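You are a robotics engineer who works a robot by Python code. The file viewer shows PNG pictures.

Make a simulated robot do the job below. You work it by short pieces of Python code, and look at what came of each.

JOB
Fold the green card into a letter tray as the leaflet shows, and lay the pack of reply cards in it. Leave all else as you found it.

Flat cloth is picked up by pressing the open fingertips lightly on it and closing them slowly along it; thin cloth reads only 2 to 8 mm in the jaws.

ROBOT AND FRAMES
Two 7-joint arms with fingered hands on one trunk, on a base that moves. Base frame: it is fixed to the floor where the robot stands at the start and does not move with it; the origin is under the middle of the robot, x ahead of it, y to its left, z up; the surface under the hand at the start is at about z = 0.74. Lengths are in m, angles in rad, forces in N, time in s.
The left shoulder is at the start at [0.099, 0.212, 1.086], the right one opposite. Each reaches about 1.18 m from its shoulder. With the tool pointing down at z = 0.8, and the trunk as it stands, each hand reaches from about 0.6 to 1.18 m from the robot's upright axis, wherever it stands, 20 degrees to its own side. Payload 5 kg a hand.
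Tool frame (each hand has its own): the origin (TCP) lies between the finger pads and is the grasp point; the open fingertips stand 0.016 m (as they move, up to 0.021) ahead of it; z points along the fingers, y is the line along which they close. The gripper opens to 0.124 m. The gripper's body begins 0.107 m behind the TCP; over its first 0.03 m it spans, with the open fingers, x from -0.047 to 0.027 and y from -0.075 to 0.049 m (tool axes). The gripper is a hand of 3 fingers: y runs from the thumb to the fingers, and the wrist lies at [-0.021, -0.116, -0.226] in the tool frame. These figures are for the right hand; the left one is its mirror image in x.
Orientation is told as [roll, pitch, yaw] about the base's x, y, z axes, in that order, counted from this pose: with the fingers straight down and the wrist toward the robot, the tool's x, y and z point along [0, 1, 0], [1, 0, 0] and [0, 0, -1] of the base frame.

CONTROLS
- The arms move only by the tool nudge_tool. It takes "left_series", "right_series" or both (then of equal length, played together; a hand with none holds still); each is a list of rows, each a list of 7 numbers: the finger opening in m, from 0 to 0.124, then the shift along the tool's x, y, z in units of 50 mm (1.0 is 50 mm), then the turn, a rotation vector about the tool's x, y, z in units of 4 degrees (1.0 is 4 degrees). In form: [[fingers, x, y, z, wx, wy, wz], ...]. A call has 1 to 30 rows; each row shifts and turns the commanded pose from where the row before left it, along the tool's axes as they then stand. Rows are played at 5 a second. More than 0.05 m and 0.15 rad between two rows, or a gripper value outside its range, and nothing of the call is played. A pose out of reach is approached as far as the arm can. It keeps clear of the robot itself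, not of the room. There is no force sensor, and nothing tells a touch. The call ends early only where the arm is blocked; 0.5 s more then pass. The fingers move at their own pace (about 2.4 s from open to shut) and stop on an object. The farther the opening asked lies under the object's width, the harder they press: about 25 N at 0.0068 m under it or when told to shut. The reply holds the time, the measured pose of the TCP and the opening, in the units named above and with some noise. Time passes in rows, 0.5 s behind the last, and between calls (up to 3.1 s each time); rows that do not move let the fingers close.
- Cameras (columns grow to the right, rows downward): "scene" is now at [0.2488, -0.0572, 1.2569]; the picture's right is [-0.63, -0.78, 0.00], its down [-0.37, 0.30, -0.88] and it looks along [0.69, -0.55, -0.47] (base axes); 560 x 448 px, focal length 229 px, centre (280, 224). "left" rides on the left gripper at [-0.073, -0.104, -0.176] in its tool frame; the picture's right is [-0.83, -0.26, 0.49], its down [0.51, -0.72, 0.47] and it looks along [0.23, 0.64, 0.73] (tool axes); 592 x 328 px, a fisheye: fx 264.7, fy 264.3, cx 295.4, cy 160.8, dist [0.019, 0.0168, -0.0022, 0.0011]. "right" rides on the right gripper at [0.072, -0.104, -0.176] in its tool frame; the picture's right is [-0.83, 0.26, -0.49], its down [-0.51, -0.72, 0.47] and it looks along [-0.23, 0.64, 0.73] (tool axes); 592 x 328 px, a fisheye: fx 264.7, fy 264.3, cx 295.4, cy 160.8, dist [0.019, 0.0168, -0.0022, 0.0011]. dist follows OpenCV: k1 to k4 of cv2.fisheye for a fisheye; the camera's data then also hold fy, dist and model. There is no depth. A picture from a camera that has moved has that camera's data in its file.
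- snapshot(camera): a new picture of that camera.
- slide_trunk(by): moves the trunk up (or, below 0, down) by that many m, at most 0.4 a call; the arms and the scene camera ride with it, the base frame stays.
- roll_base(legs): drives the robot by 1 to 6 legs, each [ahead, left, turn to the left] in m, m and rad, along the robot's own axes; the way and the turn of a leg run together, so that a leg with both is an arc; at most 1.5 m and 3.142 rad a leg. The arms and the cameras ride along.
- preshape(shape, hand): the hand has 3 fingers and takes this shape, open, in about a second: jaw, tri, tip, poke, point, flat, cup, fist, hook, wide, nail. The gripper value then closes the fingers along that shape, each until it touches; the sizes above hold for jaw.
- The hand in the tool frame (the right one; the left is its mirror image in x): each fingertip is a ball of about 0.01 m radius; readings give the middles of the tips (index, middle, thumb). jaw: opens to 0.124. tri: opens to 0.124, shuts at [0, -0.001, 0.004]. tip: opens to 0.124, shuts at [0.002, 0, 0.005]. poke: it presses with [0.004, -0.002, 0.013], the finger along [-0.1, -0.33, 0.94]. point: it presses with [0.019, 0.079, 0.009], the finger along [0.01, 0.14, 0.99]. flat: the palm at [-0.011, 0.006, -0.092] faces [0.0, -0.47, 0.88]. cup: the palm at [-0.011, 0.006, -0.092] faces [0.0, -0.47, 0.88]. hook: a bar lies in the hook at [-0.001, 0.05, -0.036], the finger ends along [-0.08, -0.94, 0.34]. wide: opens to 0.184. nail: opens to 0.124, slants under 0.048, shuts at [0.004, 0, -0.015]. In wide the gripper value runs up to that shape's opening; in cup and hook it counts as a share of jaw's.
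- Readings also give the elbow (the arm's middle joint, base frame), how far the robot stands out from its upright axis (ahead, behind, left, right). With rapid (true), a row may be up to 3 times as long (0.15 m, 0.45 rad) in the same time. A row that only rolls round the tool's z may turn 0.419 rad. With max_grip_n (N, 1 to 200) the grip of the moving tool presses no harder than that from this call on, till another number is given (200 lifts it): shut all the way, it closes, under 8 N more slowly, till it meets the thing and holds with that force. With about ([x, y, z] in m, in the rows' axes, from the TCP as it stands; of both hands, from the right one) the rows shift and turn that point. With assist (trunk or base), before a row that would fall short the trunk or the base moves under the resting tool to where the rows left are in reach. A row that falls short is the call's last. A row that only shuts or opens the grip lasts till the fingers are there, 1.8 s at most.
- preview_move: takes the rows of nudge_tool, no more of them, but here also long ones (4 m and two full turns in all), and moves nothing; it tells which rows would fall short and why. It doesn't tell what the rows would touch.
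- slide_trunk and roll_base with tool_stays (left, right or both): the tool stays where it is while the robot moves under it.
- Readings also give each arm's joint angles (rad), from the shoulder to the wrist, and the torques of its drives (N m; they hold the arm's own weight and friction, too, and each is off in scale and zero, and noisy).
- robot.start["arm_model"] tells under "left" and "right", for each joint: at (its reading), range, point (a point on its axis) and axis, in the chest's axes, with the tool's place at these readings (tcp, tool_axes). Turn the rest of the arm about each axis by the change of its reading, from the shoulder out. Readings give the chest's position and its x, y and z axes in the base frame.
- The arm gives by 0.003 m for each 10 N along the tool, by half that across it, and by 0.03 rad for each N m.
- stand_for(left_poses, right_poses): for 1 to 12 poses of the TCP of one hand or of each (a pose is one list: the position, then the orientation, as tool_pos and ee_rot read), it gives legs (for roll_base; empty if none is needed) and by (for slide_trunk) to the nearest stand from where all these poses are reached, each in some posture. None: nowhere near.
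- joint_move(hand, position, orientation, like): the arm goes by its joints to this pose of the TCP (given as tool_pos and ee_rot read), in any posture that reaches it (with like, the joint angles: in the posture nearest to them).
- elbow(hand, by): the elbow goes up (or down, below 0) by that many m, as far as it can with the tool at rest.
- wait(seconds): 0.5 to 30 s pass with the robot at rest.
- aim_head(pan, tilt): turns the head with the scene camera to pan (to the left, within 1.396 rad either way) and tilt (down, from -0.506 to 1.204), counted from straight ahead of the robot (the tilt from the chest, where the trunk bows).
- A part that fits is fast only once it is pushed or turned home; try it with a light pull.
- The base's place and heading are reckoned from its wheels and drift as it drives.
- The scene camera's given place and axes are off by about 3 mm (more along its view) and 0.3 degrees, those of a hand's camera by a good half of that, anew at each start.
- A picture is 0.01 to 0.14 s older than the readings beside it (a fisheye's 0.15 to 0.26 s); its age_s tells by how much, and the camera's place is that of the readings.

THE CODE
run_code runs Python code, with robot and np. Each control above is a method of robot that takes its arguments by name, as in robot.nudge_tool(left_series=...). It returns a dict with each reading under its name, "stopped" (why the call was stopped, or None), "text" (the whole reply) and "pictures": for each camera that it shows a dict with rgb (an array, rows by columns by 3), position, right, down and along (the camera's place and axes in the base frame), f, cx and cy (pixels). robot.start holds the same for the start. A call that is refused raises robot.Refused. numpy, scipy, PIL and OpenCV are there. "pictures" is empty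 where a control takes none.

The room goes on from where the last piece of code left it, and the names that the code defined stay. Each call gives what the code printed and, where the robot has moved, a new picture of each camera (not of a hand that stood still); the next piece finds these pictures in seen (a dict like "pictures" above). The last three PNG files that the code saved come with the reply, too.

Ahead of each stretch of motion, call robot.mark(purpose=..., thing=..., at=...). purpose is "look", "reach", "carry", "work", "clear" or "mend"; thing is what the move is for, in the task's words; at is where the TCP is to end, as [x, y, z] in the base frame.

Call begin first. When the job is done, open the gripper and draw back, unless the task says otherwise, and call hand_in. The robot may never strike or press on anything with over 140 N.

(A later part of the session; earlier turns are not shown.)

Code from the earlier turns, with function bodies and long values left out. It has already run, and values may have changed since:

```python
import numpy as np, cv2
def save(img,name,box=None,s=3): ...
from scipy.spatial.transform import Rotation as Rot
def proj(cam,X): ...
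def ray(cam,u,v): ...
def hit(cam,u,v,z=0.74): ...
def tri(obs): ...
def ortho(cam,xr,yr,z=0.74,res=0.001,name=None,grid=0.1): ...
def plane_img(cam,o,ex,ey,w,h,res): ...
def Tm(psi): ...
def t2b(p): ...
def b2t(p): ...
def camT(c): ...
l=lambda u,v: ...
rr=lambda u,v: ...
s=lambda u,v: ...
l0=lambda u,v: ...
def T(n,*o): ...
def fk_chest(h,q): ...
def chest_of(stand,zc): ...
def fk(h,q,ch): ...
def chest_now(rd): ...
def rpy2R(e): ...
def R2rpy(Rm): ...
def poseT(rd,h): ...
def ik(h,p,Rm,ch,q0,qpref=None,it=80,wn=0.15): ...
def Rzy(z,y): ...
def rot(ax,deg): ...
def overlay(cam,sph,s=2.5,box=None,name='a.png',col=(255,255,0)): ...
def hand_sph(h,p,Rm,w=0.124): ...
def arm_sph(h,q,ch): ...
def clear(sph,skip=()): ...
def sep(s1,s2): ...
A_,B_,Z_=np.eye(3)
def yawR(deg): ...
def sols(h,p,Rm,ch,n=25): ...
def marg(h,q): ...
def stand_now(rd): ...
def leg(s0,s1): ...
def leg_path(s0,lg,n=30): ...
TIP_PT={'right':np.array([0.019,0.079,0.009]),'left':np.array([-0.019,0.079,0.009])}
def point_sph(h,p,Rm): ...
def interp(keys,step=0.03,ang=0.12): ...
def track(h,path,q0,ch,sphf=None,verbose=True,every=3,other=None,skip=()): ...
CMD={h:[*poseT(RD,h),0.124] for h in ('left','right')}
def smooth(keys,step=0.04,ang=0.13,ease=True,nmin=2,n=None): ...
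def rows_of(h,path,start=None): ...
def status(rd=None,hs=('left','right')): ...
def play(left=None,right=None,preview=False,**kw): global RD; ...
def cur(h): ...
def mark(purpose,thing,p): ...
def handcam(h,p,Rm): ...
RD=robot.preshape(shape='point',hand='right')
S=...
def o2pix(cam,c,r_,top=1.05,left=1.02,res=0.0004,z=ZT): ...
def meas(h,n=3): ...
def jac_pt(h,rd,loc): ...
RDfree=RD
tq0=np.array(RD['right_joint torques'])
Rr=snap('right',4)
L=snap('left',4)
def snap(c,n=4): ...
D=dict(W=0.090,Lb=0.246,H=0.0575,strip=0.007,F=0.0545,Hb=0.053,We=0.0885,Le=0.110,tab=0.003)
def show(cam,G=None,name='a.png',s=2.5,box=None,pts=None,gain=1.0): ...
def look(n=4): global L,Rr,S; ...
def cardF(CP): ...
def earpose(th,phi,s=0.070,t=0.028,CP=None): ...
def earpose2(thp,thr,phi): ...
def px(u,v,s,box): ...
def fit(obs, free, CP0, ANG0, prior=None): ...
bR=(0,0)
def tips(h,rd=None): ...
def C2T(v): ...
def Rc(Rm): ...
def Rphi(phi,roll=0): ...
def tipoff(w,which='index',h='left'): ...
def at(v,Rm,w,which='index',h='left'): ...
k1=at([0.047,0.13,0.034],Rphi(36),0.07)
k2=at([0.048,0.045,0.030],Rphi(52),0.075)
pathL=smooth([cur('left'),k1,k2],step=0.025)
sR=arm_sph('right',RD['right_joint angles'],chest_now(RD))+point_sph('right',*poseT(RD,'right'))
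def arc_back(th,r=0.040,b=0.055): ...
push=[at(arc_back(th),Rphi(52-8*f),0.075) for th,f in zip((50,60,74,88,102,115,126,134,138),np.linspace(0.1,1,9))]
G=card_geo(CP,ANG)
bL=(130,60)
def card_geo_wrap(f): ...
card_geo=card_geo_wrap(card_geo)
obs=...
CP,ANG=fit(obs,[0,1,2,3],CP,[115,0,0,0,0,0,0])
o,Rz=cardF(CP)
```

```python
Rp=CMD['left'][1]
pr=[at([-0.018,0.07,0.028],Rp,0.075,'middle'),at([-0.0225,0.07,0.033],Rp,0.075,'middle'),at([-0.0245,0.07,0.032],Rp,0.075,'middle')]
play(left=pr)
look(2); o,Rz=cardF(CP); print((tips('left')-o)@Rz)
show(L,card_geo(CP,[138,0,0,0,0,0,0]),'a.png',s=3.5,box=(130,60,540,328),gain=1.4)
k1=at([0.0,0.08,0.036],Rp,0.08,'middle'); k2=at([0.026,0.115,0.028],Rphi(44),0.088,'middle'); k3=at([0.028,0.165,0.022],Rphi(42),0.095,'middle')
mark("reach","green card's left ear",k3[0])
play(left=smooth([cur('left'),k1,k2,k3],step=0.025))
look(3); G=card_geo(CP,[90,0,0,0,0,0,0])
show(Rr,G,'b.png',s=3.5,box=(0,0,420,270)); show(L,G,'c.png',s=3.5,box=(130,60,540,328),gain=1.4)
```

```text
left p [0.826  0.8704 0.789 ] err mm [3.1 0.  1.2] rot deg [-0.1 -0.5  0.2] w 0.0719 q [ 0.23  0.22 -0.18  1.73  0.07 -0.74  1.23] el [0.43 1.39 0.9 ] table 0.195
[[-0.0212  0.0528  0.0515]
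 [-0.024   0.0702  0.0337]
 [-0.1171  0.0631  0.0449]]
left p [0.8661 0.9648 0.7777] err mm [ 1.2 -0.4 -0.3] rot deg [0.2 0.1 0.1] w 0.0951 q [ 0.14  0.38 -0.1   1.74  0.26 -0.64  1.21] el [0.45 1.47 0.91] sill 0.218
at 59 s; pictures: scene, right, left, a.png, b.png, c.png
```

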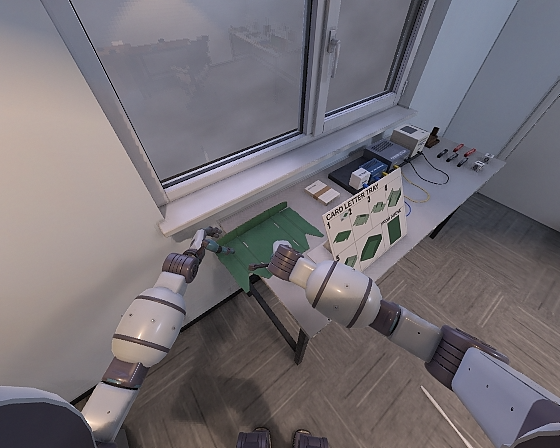

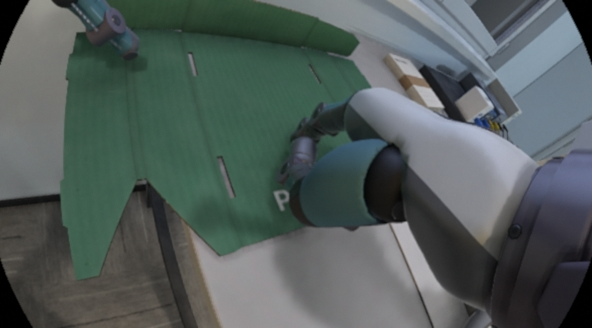

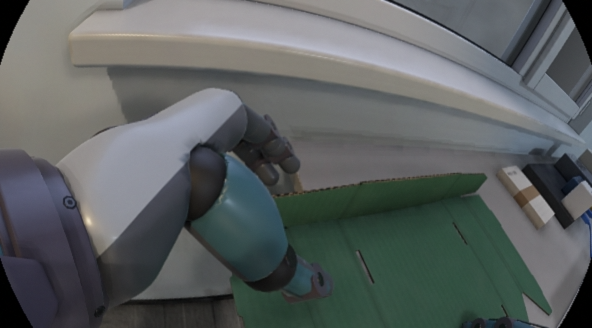

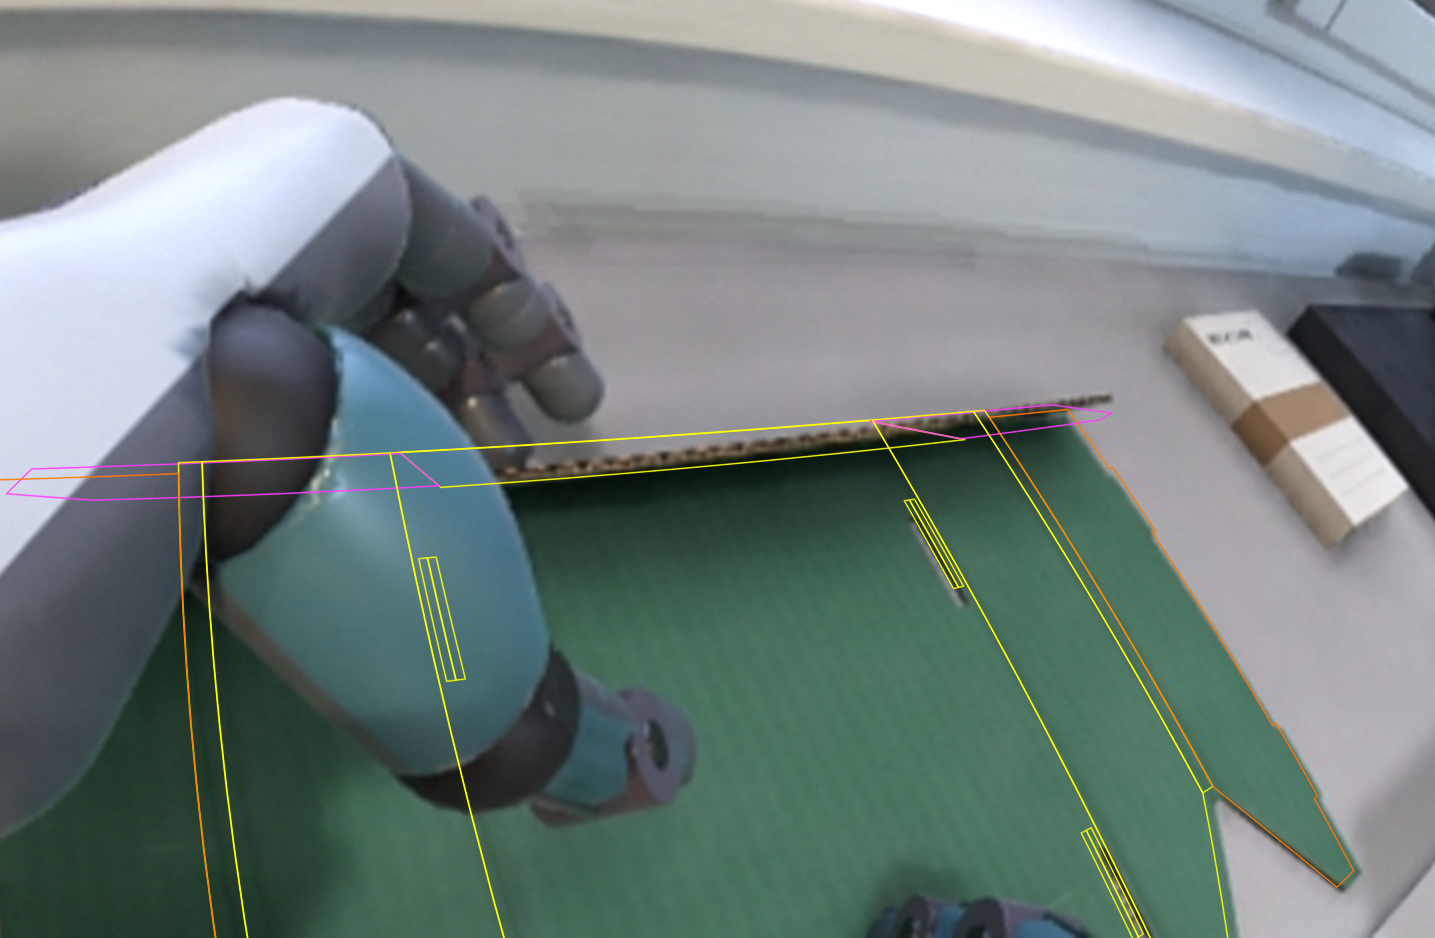

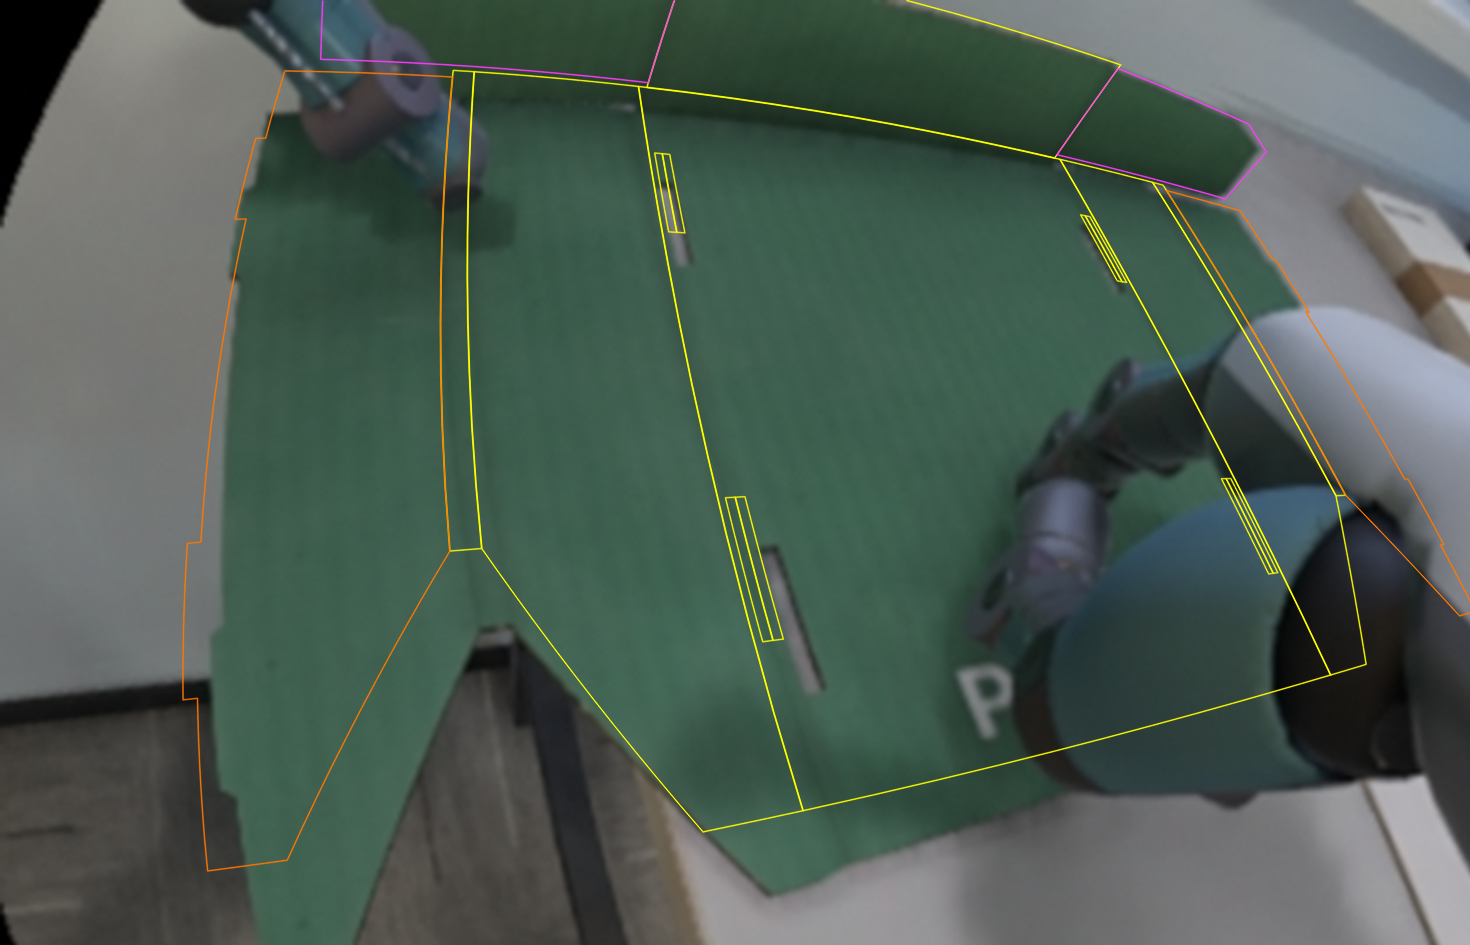

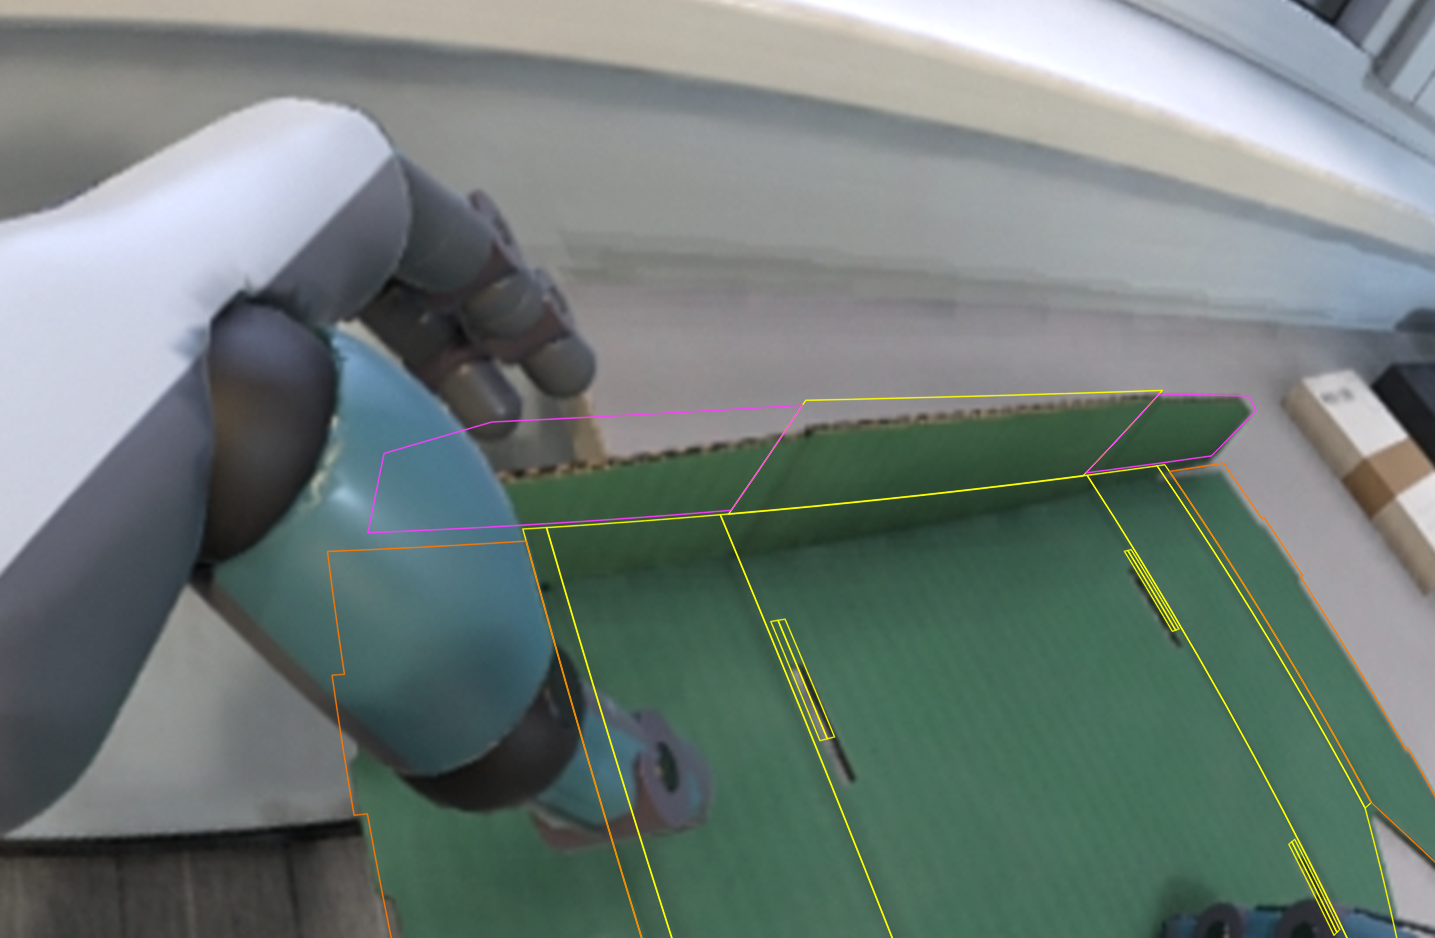

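```python
obs=[(Rr,'slotL1c',0,px(770,547,3.5,bR)),(Rr,'slotL1c',1,px(815,692,3.5,bR)),(Rr,'wallL',3,px(772,896,3.5,bR)),(Rr,'wallL',2,px(513,627,3.5,bR)),(Rr,'slotR0c',1,px(1122,291,3.5,bR)),(Rr,'slotL0c',1,px(685,265,3.5,bR)),
     (L,'slotR0c',1,px(1178,645,3.5,bL)),(L,'slotL0c',1,px(851,783,3.5,bL)),(L,'back',1,px(808,430,3.5,bL)),(L,'earR',2,px(1252,410,3.5,bL)),(Rr,'earR',2,px(1261,148,3.5,bR))]
CP,ANG=fit(obs,[0,1,2,3],CP,[85,0,0,0,0,0,0])
o,Rz=cardF(CP); print((tips('left')-o)@Rz,(tips('right')-o)@Rz)
def force(h,rd,rd0,loc):
    J=jac_pt(h,rd,loc); dt=np.array(rd[h+'_joint torques'])-np.array(rd0[h+'_joint torques']); w=np.array([.15,.15,.2,.2,1,1,1])
    return np.linalg.lstsq(-J*w[:,None],dt*w,rcond=None)[0]
print(force('right',RD,RDfree,TIP_PT['right'])); status()
G=card_geo(CP,ANG); print(G['wallR'],G['flapR'][-3:])
show(S,G,'a.png',s=9,box=(190,185,350,300)); show(Rr,G,'b.png',s=2.5)
```

```text
pose [0.8847 0.8111 3.3392] ang [85.9  0.   0.   0.   0.   0.   0. ] res [-0.5  0.2  1.1  0.9 -1.4  0.3  0.9 -2.   1.6  0.3 -0.3  0.4  1.3 -0.8 -1.   1.   0.6  0.6 -0.9 -1.  -0.9 -0.4]
[[ 0.0457  0.141   0.04  ]
 [ 0.048   0.1587  0.022 ]
 [-0.0684  0.1545  0.0339]] [[-0.1641  0.0055  0.0094]
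 [-0.2512  0.0414  0.0765]
 [-0.192   0.0364  0.0404]]
[-1.4305  0.1074  7.0892]
left p [0.8661 0.9648 0.7777] err mm [ 1.2 -0.4 -0.3] rot deg [0.2 0.1 0.1] w 0.0951 q [ 0.14  0.38 -0.1   1.74  0.26 -0.64  1.21] el [0.45 1.47 0.91] sill 0.218
right p [0.649  0.8423 0.7481] err mm [0.7 0.1 4.1] rot deg [-0.6 -1.2 -0.3] w 0.0002 q [ 0.68  0.41 -1.1   1.78  0.02 -1.33  1.14] el [0.13 0.75 0.97] leaf 0.102
[[0.89   0.7198 0.7415]
 [0.8933 0.6633 0.7415]
 [0.7156 0.653  0.7415]
 [0.6457 0.6835 0.7415]
 [0.6444 0.7054 0.7415]] [[0.6593 0.5881 0.7415]
 [0.6584 0.6036 0.7415]
 [0.716  0.646  0.7415]]
at 59 s; pictures: a.png, b.png
```

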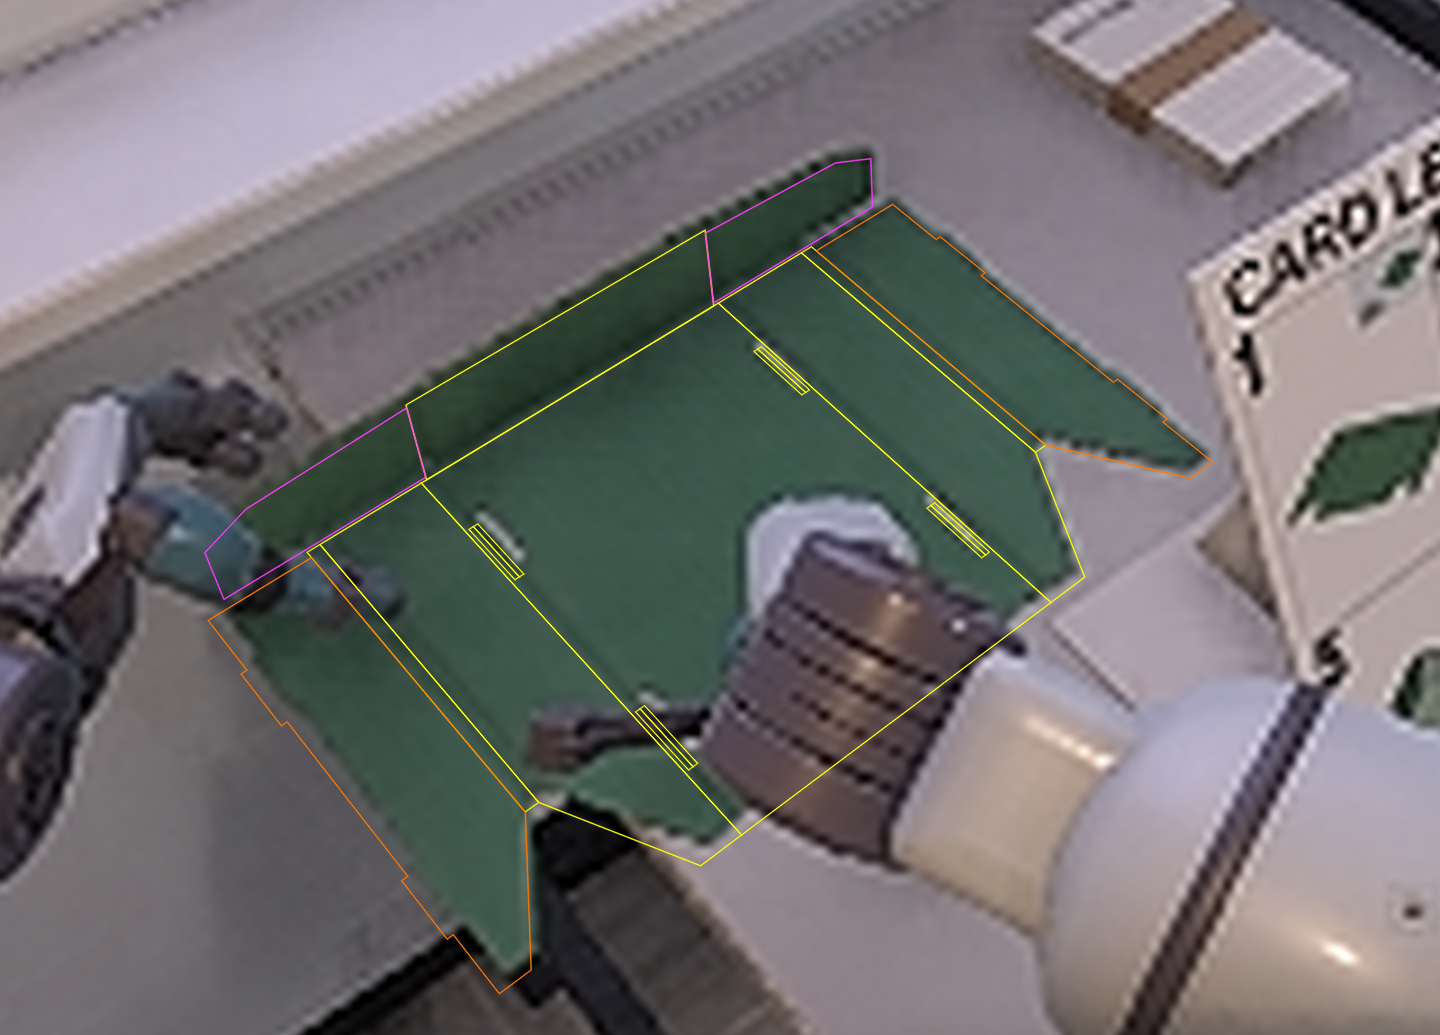

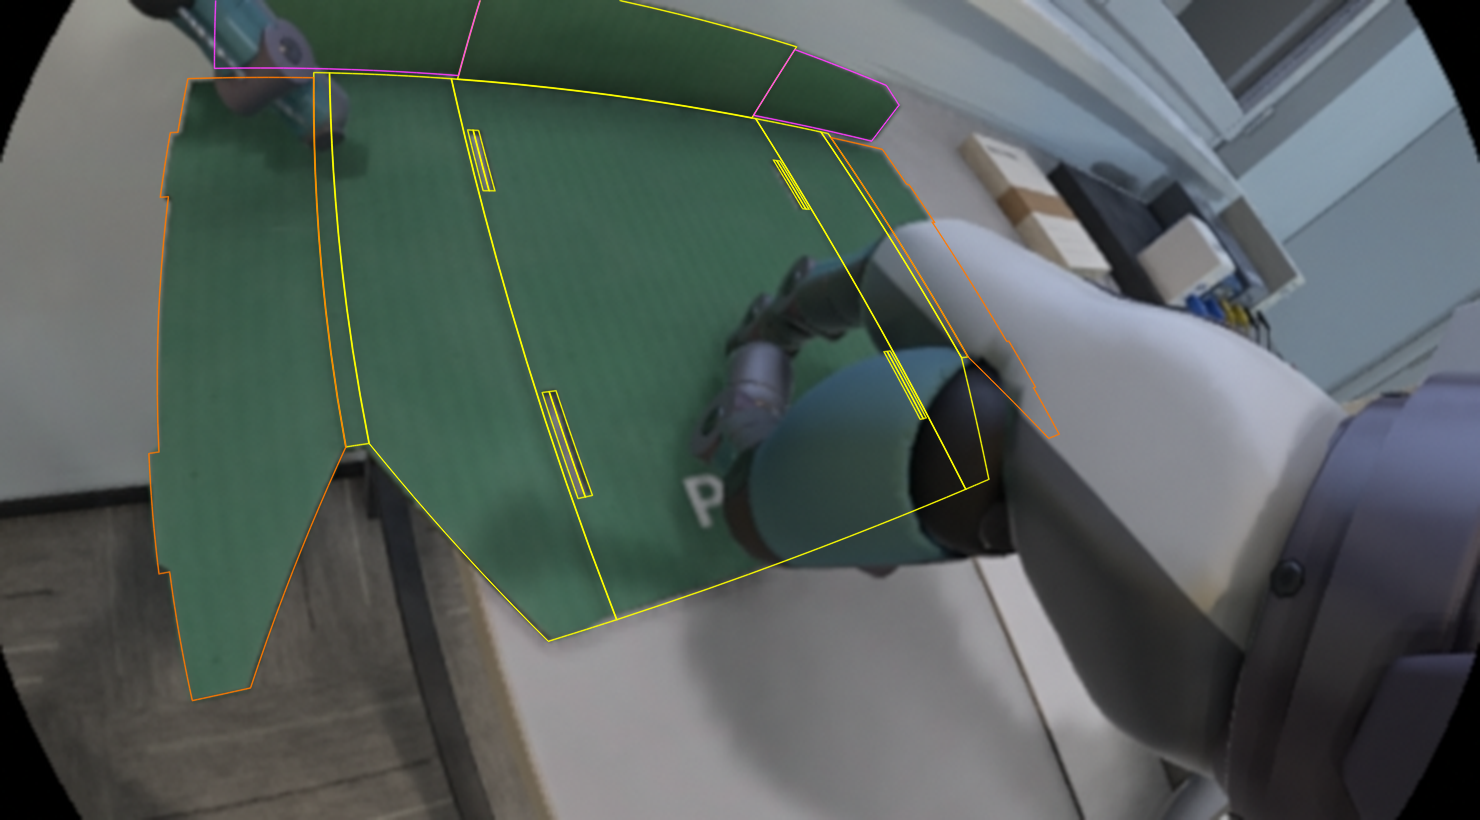

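```python
def poly_dist(C,V):
    n=np.zeros(3)
    for i in range(len(V)): n+=np.cross(V[i]-V[0],V[(i+1)%len(V)]-V[0])
    n/=np.linalg.norm(n); e1=V[1]-V[0]; e1/=np.linalg.norm(e1); e2=np.cross(n,e1)
    P2=np.stack([(V-V[0])@e1,(V-V[0])@e2],1); Q=np.stack([(C-V[0])@e1,(C-V[0])@e2],1); h=(C-V[0])@n
    cnt=(P2*1e3).astype(np.float32); d=np.array([max(0,-cv2.pointPolygonTest(cnt,(float(q[0]*1e3),float(q[1]*1e3)),True))/1e3 for q in Q])
    return np.hypot(d,h)
def card_clear(sph,G,thr=0.006):
    C=np.array([c for c,_ in sph]); Rd=np.array([x for _,x in sph]); o={}
    for k,V in G.items():
        if k.startswith('slot'): continue
        d=poly_dist(C,V)-Rd-0.0007; i=int(np.argmin(d))
        if d[i]<thr: o[k]=(int(round(d[i]*1e3)),i)
    return o
# hand_sph indices: 0-5 body/camera, 6-12 index(12 tip), 13-19 middle(19 tip), 20-26 thumb(26 tip)
def push_pose(Rm,w,o,sv,n,s,extra,balls=('index','middle'),h='left'):
    # place the hand so that its foremost ball touches the panel (origin o, along sv, pushed along n) at distance s; extra: offset along the hinge. card frame.
    Rl=cardF(CP)[1].T@Rm; offs=np.array([Rl@tipoff(w,b_,h) for b_ in balls]); m=offs.mean(0)
    lead=((offs-m)@n).max()
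    c=np.array(o,float)+s*sv-(0.0107+lead)*n+np.array(extra,float)
    return (C2T(c-m),Rm,w)
def ear_dirs(side,be):
    s_=1 if side=='L' else -1; e=np.radians(be)
    return np.array([0.002,s_*D['We'],0]),np.array([-np.sin(e),s_*np.cos(e),0]),np.array([-np.cos(e),-s_*np.sin(e),0])
from scipy.spatial.transform import Slerp
def mixR(Ra,Rb,f): return Slerp([0,1],Rot.from_matrix([Ra,Rb]))(float(np.clip(f,0,1))).as_matrix()
Rside=Rc(yawR(-90)); Rst=CMD['left'][1]
bes=[-14,-6,4,15,26,38,50,62,74,86,98,109,119,127,132]
path=[]
for i,be in enumerate(bes):
    f=(i+0.5)/12.5; Rm=mixR(Rst,Rside,f); w=0.1 if be<70 else 0.1-0.05*(be-70)/62
    path.append(push_pose(Rm,w,*ear_dirs('L',be),0.066,[0,0,0.031]))
sR=arm_sph('right',RD['right_joint angles'],chest_now(RD))+point_sph('right',*poseT(RD,'right'))
track('left',path,RD['left_joint angles'],chest_now(RD),other=sR,every=2,skip=('table',))
for be,(p_,R_,w) in zip(bes,path): print(be,card_clear(hand_sph('left',p_,R_,w),card_geo(CP,[86,max(be,0),0,0,0,0,0]),0.01))
print(np.abs(np.array(rows_of('left',path))[:,1:]).max(0))
play(left=path,preview=True);
```

```text
0 [0.846 0.966 0.776] [ 0.12  0.4  -0.13  1.77  0.27 -0.63  1.18] e0.000 m0.74 sill 0.051 el [0.45 1.49 0.92] sep 0.099
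2 [0.831 0.984 0.772] [ 0.14  0.61 -0.27  1.78  0.42 -0.56  1.03] e0.000 m0.74 sill 0.064 el [0.51 1.54 0.96] sep 0.103
4 [0.815 0.997 0.769] [ 0.21  0.79 -0.44  1.78  0.56 -0.49  0.87] e0.000 m0.73 sill 0.077 el [0.57 1.57 1.01] sep 0.109
6 [0.799 0.998 0.768] [ 0.34  0.91 -0.64  1.79  0.69 -0.47  0.67] e0.000 m0.73 sill 0.098 el [0.62 1.58 1.06] sep 0.106
8 [0.79  0.981 0.769] [ 0.54  0.94 -0.84  1.77  0.84 -0.51  0.41] e0.000 m0.74 sill 0.119 el [0.66 1.55 1.09] sep 0.094
10 [0.798 0.944 0.773] [ 0.74  0.89 -1.    1.69  1.   -0.61  0.11] e0.000 m0.82 sill 0.128 el [0.7 1.5 1.1] sep 0.080
12 [0.811 0.918 0.777] [ 0.89  0.83 -1.1   1.61  1.12 -0.73 -0.18] e0.000 m0.91 sill 0.127 el [0.72 1.45 1.11] sep 0.085
14 [0.816 0.9   0.777] [ 0.91  0.8  -1.11  1.57  1.12 -0.74 -0.19] e0.000 m0.95 sill 0.122 el [0.72 1.43 1.1 ] sep 0.084
-14 {}
-6 {'earL': (6, 12)}
4 {'earL': (0, 12)}
15 {'earL': (0, 12), 'flapL': (7, 26)}
26 {'earL': (0, 12), 'flapL': (9, 26)}
38 {'earL': (0, 12)}
50 {'earL': (0, 12)}
62 {'earL': (0, 12)}
74 {'earL': (0, 12)}
86 {'earL': (-1, 11), 'flapL': (9, 26)}
98 {'earL': (-3, 11)}
109 {'earL': (-5, 17)}
119 {'earL': (-5, 17)}
127 {'earL': (-4, 17)}
132 {'earL': (-4, 18)}
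[0.166  0.414  0.0951 0.7257 0.7639 1.63  ]
15 rows; every row is in reach
left fingertips at the last pose, as now bent (base frame): [[1.156, -0.182, 0.772], [1.171, -0.202, 0.772], [1.251, -0.118, 0.773]]
at 59 s; pictures: scene
```

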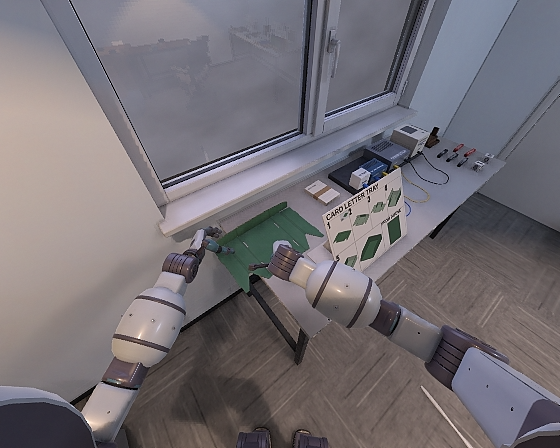

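```python
bes=[-14,-6,4,15,26,38,50,62,74,86,98,109,119,126,130]
path=[]
for i,be in enumerate(bes):
    f=(i+0.5)/12.5; Rm=mixR(Rst,Rside,f); w=0.1 if be<70 else 0.1-0.05*(be-70)/62
    path.append(push_pose(Rm,w,*ear_dirs('L',be),0.066,[0,0,0.031]))
back=[push_pose(Rside,w,*ear_dirs('L',be),0.066,[0,0,z]) for be,z,w in [(128,0.031,0.045),(115,0.033,0.038),(100,0.04,0.03),(88,0.054,0.022),(84,0.072,0.014),(86,0.088,0.008)]]
pr_,Rr_,_=CMD['right']; hold=[(pr_+[0,0,-0.002],Rr_,.124),(pr_+[0,0,-0.004],Rr_,.124)]
mark("work","green card's left ear (fold in)",path[-1][0])
play(left=path+back,right=hold); print(force('right',RD,RDfree,TIP_PT['right']))
look(3); ANG=[86,90,0,0,0,0,0]; G=card_geo(CP,ANG)
show(Rr,G,'a.png',s=3.5,box=(0,0,420,270)); show(L,G,'b.png',s=2.5,gain=1.3); show(S,G,'c.png',s=9,box=(190,185,350,300))
```

```text
left p [0.8121 0.9228 0.8334] err mm [ 0.8 -2.4 -0.4] rot deg [-0.2 -0.1  0.1] w 0.0179 q [ 0.92  0.88 -1.06  1.7   1.13 -0.81 -0.13] el [0.73 1.47 1.13] wall2 0.143
right p [0.6501 0.8408 0.7471] err mm [ 1.8 -1.5  7.1] rot deg [-1.  -1.9 -0.3] w 0.0002 q [ 0.67  0.41 -1.1   1.78 -0.   -1.32  1.15] el [0.12 0.76 0.97] leaf 0.104
[ 0.2168 -1.0858 10.4354]
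at 64 s; pictures: scene, left, a.png, b.png, c.png
```

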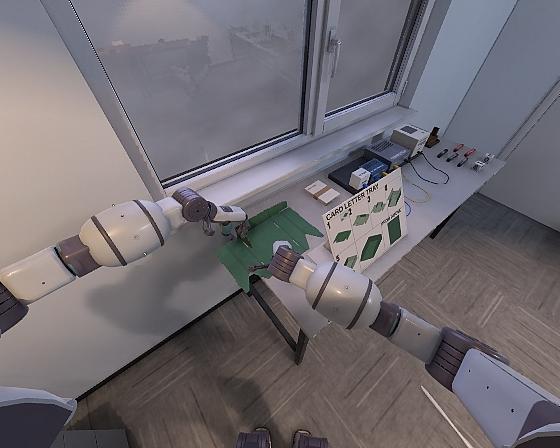

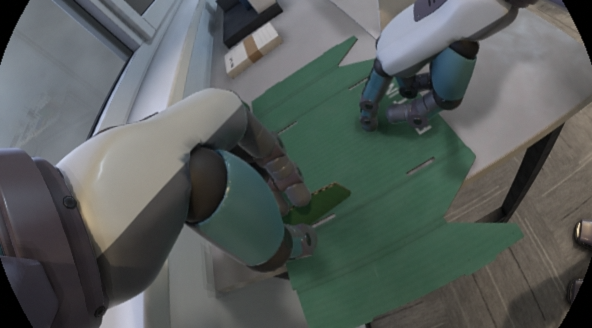

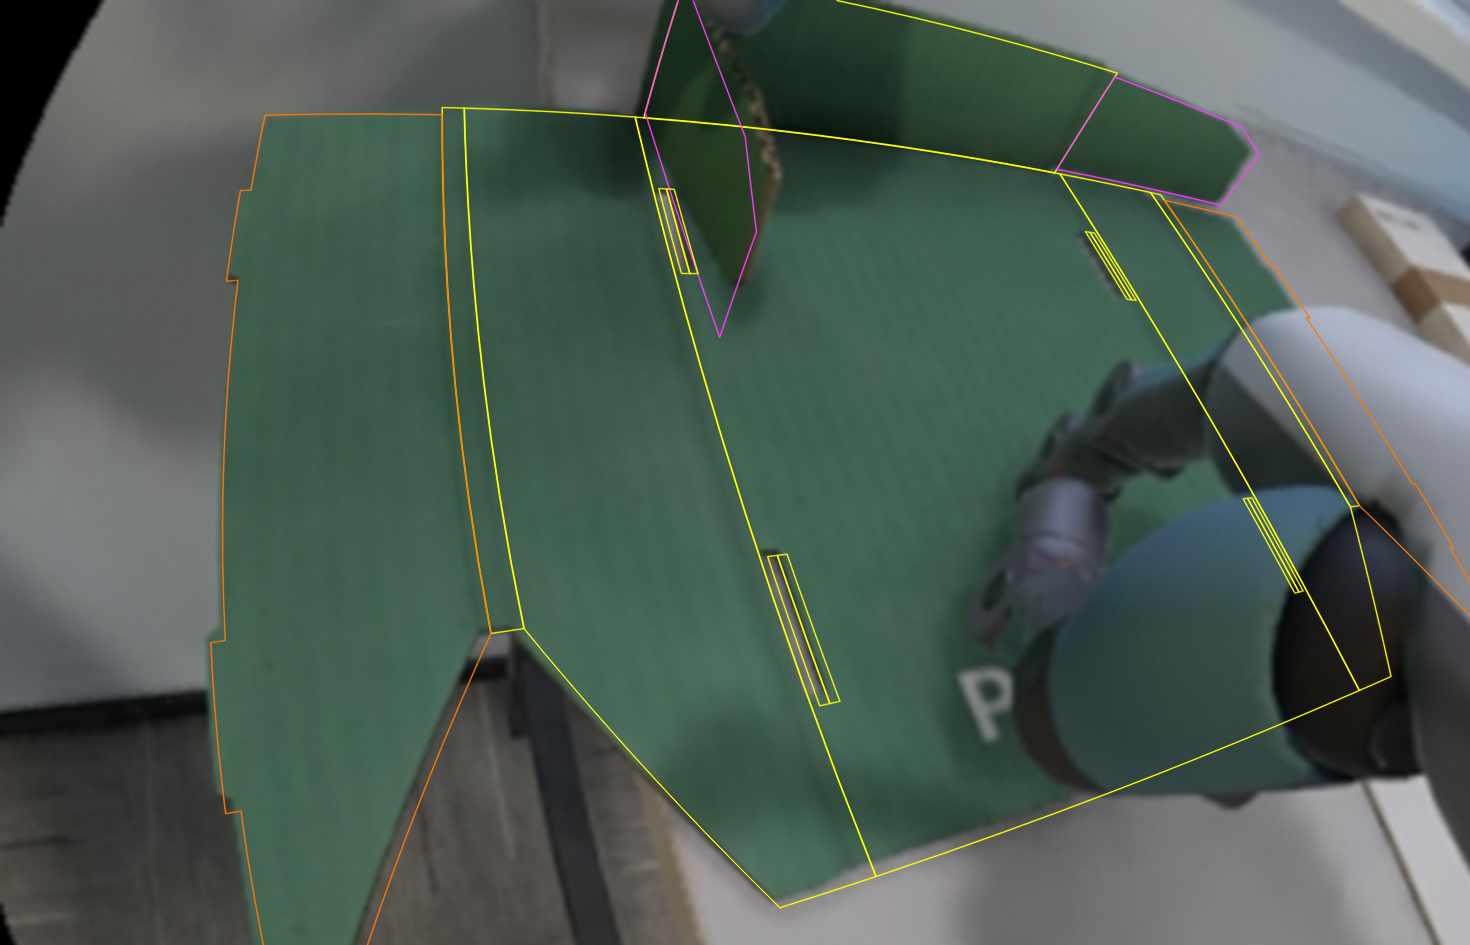

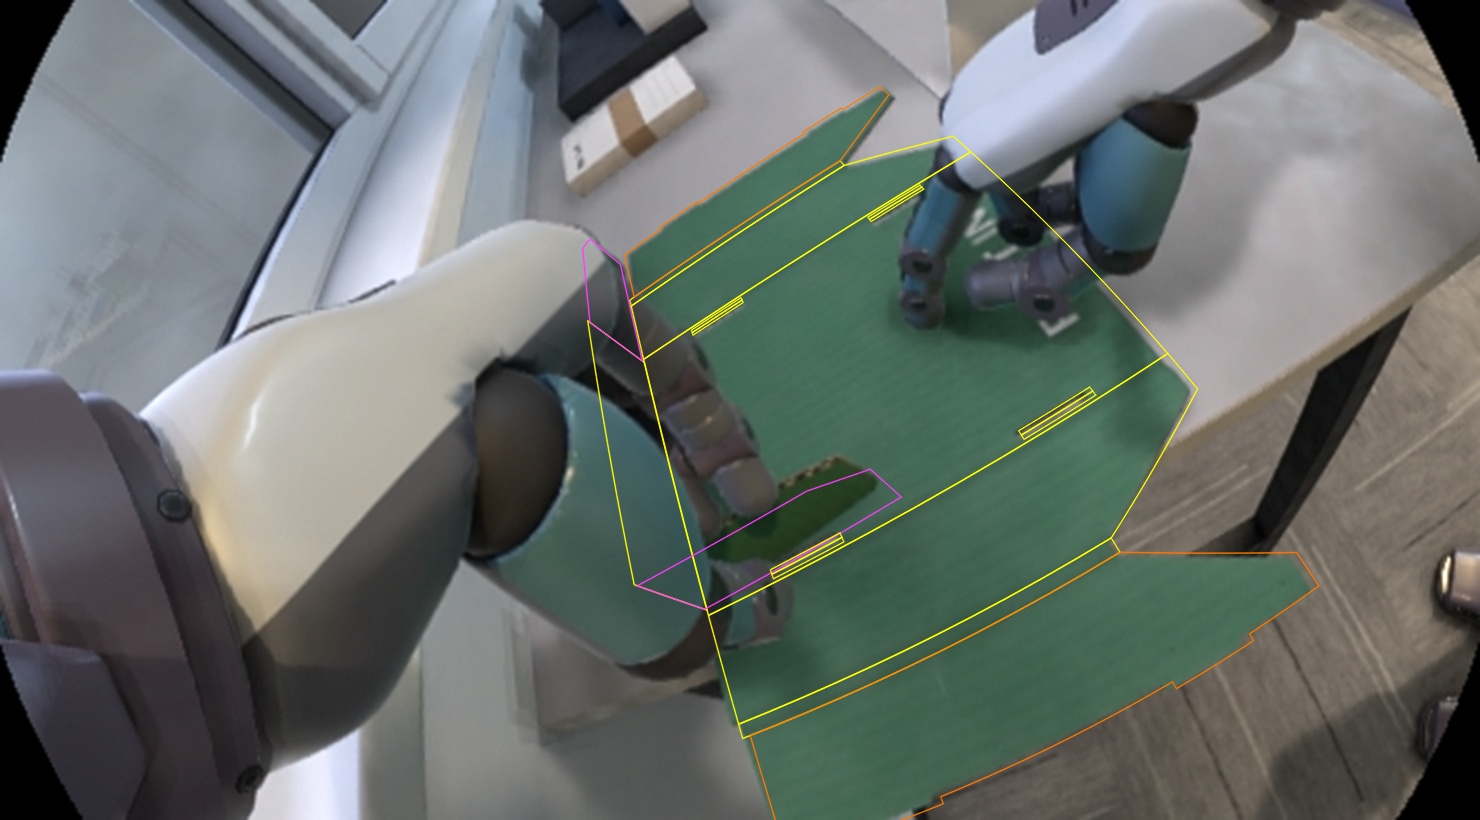

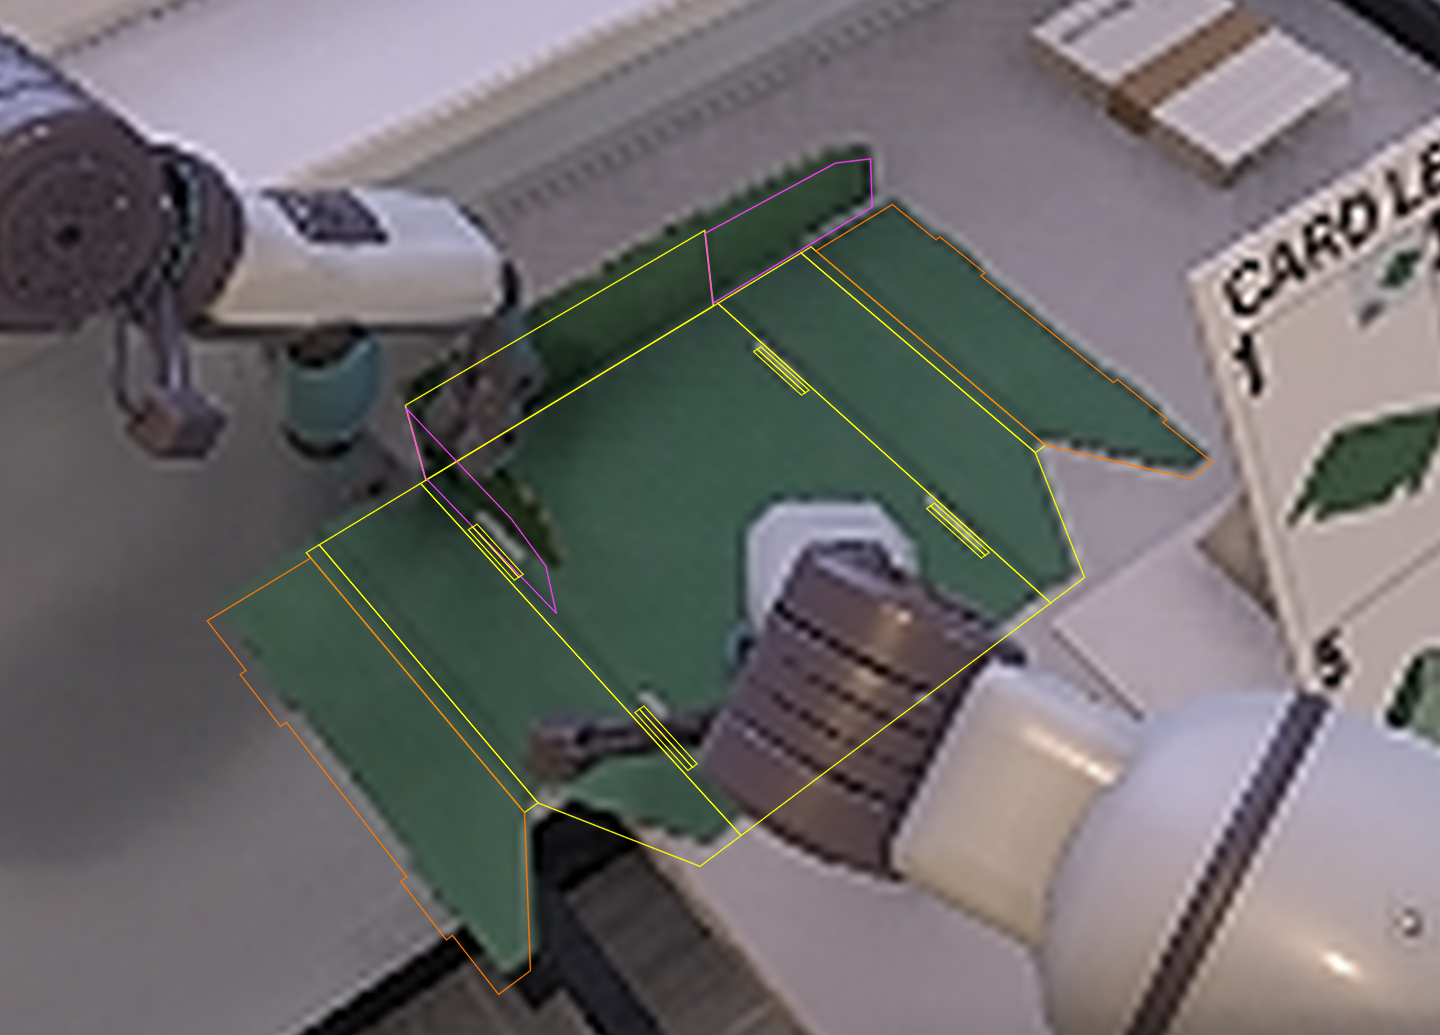

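```python
obs=[(Rr,'slotL1c',0,px(770,550,3.5,bR)),(Rr,'slotL1c',1,px(818,697,3.5,bR)),(Rr,'wallL',3,px(776,900,3.5,bR)),(Rr,'wallL',2,px(515,629,3.5,bR)),(Rr,'slotR0c',1,px(1122,294,3.5,bR)),
     (L,'wallL',3,px(1190,389,2.5,bR)),(L,'flapR',10,px(886,90,2.5,bR)),(L,'earL',1,px(878,484,2.5,bR)),(L,'earL',2,px(841,456,2.5,bR)),(Rr,'earL',1,px(741,286,3.5,bR)),(Rr,'earL',2,px(779,176,3.5,bR)),(Rr,'earR',2,px(1258,147,3.5,bR))]
CP,ANG=fit(obs,[0,1,2,3,4],CP,[85,97,0,0,0,0,0])
Rside=Rc(yawR(-90)); wb=0.005
three=('index','middle','thumb')
bes=[-8,0,11,23,35,47,59,71,83,94,104,112,117,119]
fold=[push_pose(Rside,wb,*ear_dirs('R',be),0.066,[0,0,0.031],three) for be in bes]
st=push_pose(Rside,wb,*ear_dirs('R',-11),0.066,[0,0,0.031],three)
app=smooth([cur('left'),(C2T([-0.015,-0.03,0.098]),Rside,wb),(st[0]+[0,0.008,0.056],Rside,wb),st],step=0.035)
back=[push_pose(Rside,wb,*ear_dirs('R',be),0.066,[0,0,z],three) for be,z in [(116,0.031),(104,0.033),(90,0.04),(78,0.054),(72,0.072),(70,0.088)]]
sR=arm_sph('right',RD['right_joint angles'],chest_now(RD))+point_sph('right',*poseT(RD,'right'))
track('left',app+fold,RD['left_joint angles'],chest_now(RD),other=sR,every=2,skip=('table',))
for (p_,R_,w) in app: print(card_clear(hand_sph('left',p_,R_,w),card_geo(CP,ANG),0.012),end=' ')
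for be,(p_,R_,w) in zip(bes,fold): print(be,card_clear(hand_sph('left',p_,R_,w),card_geo(CP,[ANG[0],ANG[1],max(be,0),0,0,0,0]),0.01))
play(left=app+fold,preview=True);
```

```text
pose [0.886  0.812  3.2711] ang [79.3 92.4  0.   0.   0.   0.   0. ] res [ 0.3 -0.   1.3  0.3 -1.3  0.5  0.6 -2.   1.7  0.8  2.4  1.3 -2.9 -0.9  1.4 -0.4 -0.9  1.   0.6  1.8  0.1 -1.  -1.9  0.2]
0 [0.815 0.914 0.835] [ 0.93  0.86 -1.06  1.68  1.13 -0.82 -0.14] e0.000 m0.83 sill 0.130 el [0.73 1.46 1.13] sep 0.110
2 [0.836 0.861 0.838] [ 1.    0.75 -1.07  1.55  1.15 -0.85 -0.19] e0.000 m0.97 sill 0.109 el [0.73 1.4  1.12] sep 0.104
4 [0.863 0.802 0.839] [ 1.07  0.62 -1.07  1.36  1.18 -0.87 -0.26] e0.000 m1.03 sill 0.082 el [0.74 1.34 1.12] sep 0.126
6 [0.893 0.744 0.838] [ 1.14  0.48 -1.07  1.13  1.23 -0.87 -0.38] e0.000 m0.89 sill 0.052 el [0.73 1.26 1.12] sep 0.169
8 [0.926 0.687 0.835] [ 1.22  0.31 -1.05  0.81  1.31 -0.86 -0.56] e0.000 m0.71 sill 0.019 el [0.71 1.18 1.14] sep 0.197
10 [0.929 0.669 0.788] [ 1.23  0.18 -1.02  0.54  1.37 -0.81 -0.75] e0.000 m0.51 sill 0.013 el [0.68 1.12 1.14] sep 0.165
12 [0.926 0.667 0.776] [ 1.23  0.16 -1.01  0.5   1.39 -0.79 -0.78] e0.000 m0.46 sill 0.016 el [0.68 1.11 1.14] sep 0.156
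14 [0.902 0.659 0.776] [ 1.2   0.19 -1.05  0.62  1.33 -0.78 -0.66] e0.000 m0.59 sill 0.040 el [0.68 1.13 1.12] sep 0.150
16 [0.875 0.659 0.776] [ 1.17  0.24 -1.09  0.77  1.27 -0.77 -0.53] e0.000 m0.64 sill 0.067 el [0.69 1.15 1.11] sep 0.141
18 [0.851 0.668 0.776] [ 1.14  0.29 -1.12  0.9   1.21 -0.77 -0.41] e0.000 m0.69 sill 0.090 el [0.69 1.18 1.1 ] sep 0.124
20 [0.831 0.688 0.776] [ 1.11  0.36 -1.14  1.04  1.15 -0.78 -0.31] e0.000 m0.76 sill 0.108 el [0.7  1.21 1.1 ] sep 0.103
22 [0.821 0.713 0.776] [ 1.08  0.42 -1.14  1.15  1.12 -0.78 -0.25] e0.000 m0.82 sill 0.118 el [0.71 1.24 1.09] sep 0.091
24 [0.82  0.731 0.776] [ 1.07  0.46 -1.14  1.2   1.11 -0.78 -0.23] e0.000 m0.86 sill 0.118 el [0.71 1.26 1.09] sep 0.089
25 [0.821 0.734 0.776] [ 1.06  0.46 -1.14  1.21  1.11 -0.78 -0.23] e0.000 m0.87 sill 0.118 el [0.71 1.27 1.09] sep 0.088
{} {} {} {} {} {} {} {} {} {} {'earR': (8, 12)} {'earR': (7, 11)} -8 {'earR': (3, 11)}
0 {'earR': (-7, 11)}
11 {'earR': (-5, 25)}
23 {'earR': (-10, 25)}
35 {'earR': (-10, 25)}
47 {'earR': (-9, 25)}
59 {'earR': (-9, 25)}
71 {'earR': (-9, 24)}
83 {'earR': (-11, 24)}
94 {'earR': (-12, 24)}
104 {'earR': (-10, 24)}
112 {'earR': (-8, 24)}
117 {'earR': (-7, 24)}
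119 {'earR': (-7, 24)}
26 rows; every row is in reach
left fingertips at the last pose, as now bent (base frame): [[1.053, -0.259, 0.771], [1.069, -0.276, 0.771], [1.085, -0.243, 0.772]]
at 64 s; pictures: scene
```

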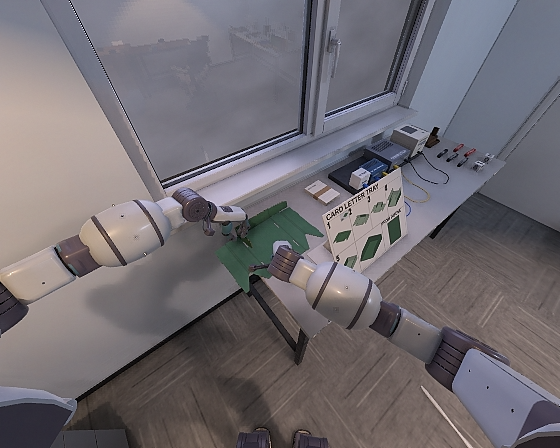

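```python
look(6); o,Rz=cardF(CP)
for a_,b_ in (((878,484),(741,286)),((841,456),(779,176))):
    X,e=tri([(L,*px(*a_,2.5,bR)),(Rr,*px(*b_,3.5,bR))]); print((X-o)@Rz,e)
G=card_geo(CP,ANG)
show(Rr,G,'a.png',s=6.5,box=(160,0,380,110),gain=1.5); show(L,G,'b.png',s=8,box=(260,150,400,270),gain=1.5)
```

```text
[-0.1062  0.0842  0.024 ] [array([0. , 0.1]), array([ 0.2, -0. ])]
[-0.1025  0.0839  0.0564] [array([0.2, 0.4]), array([ 0.5, -0.1])]
at 64 s; pictures: a.png, b.png
```

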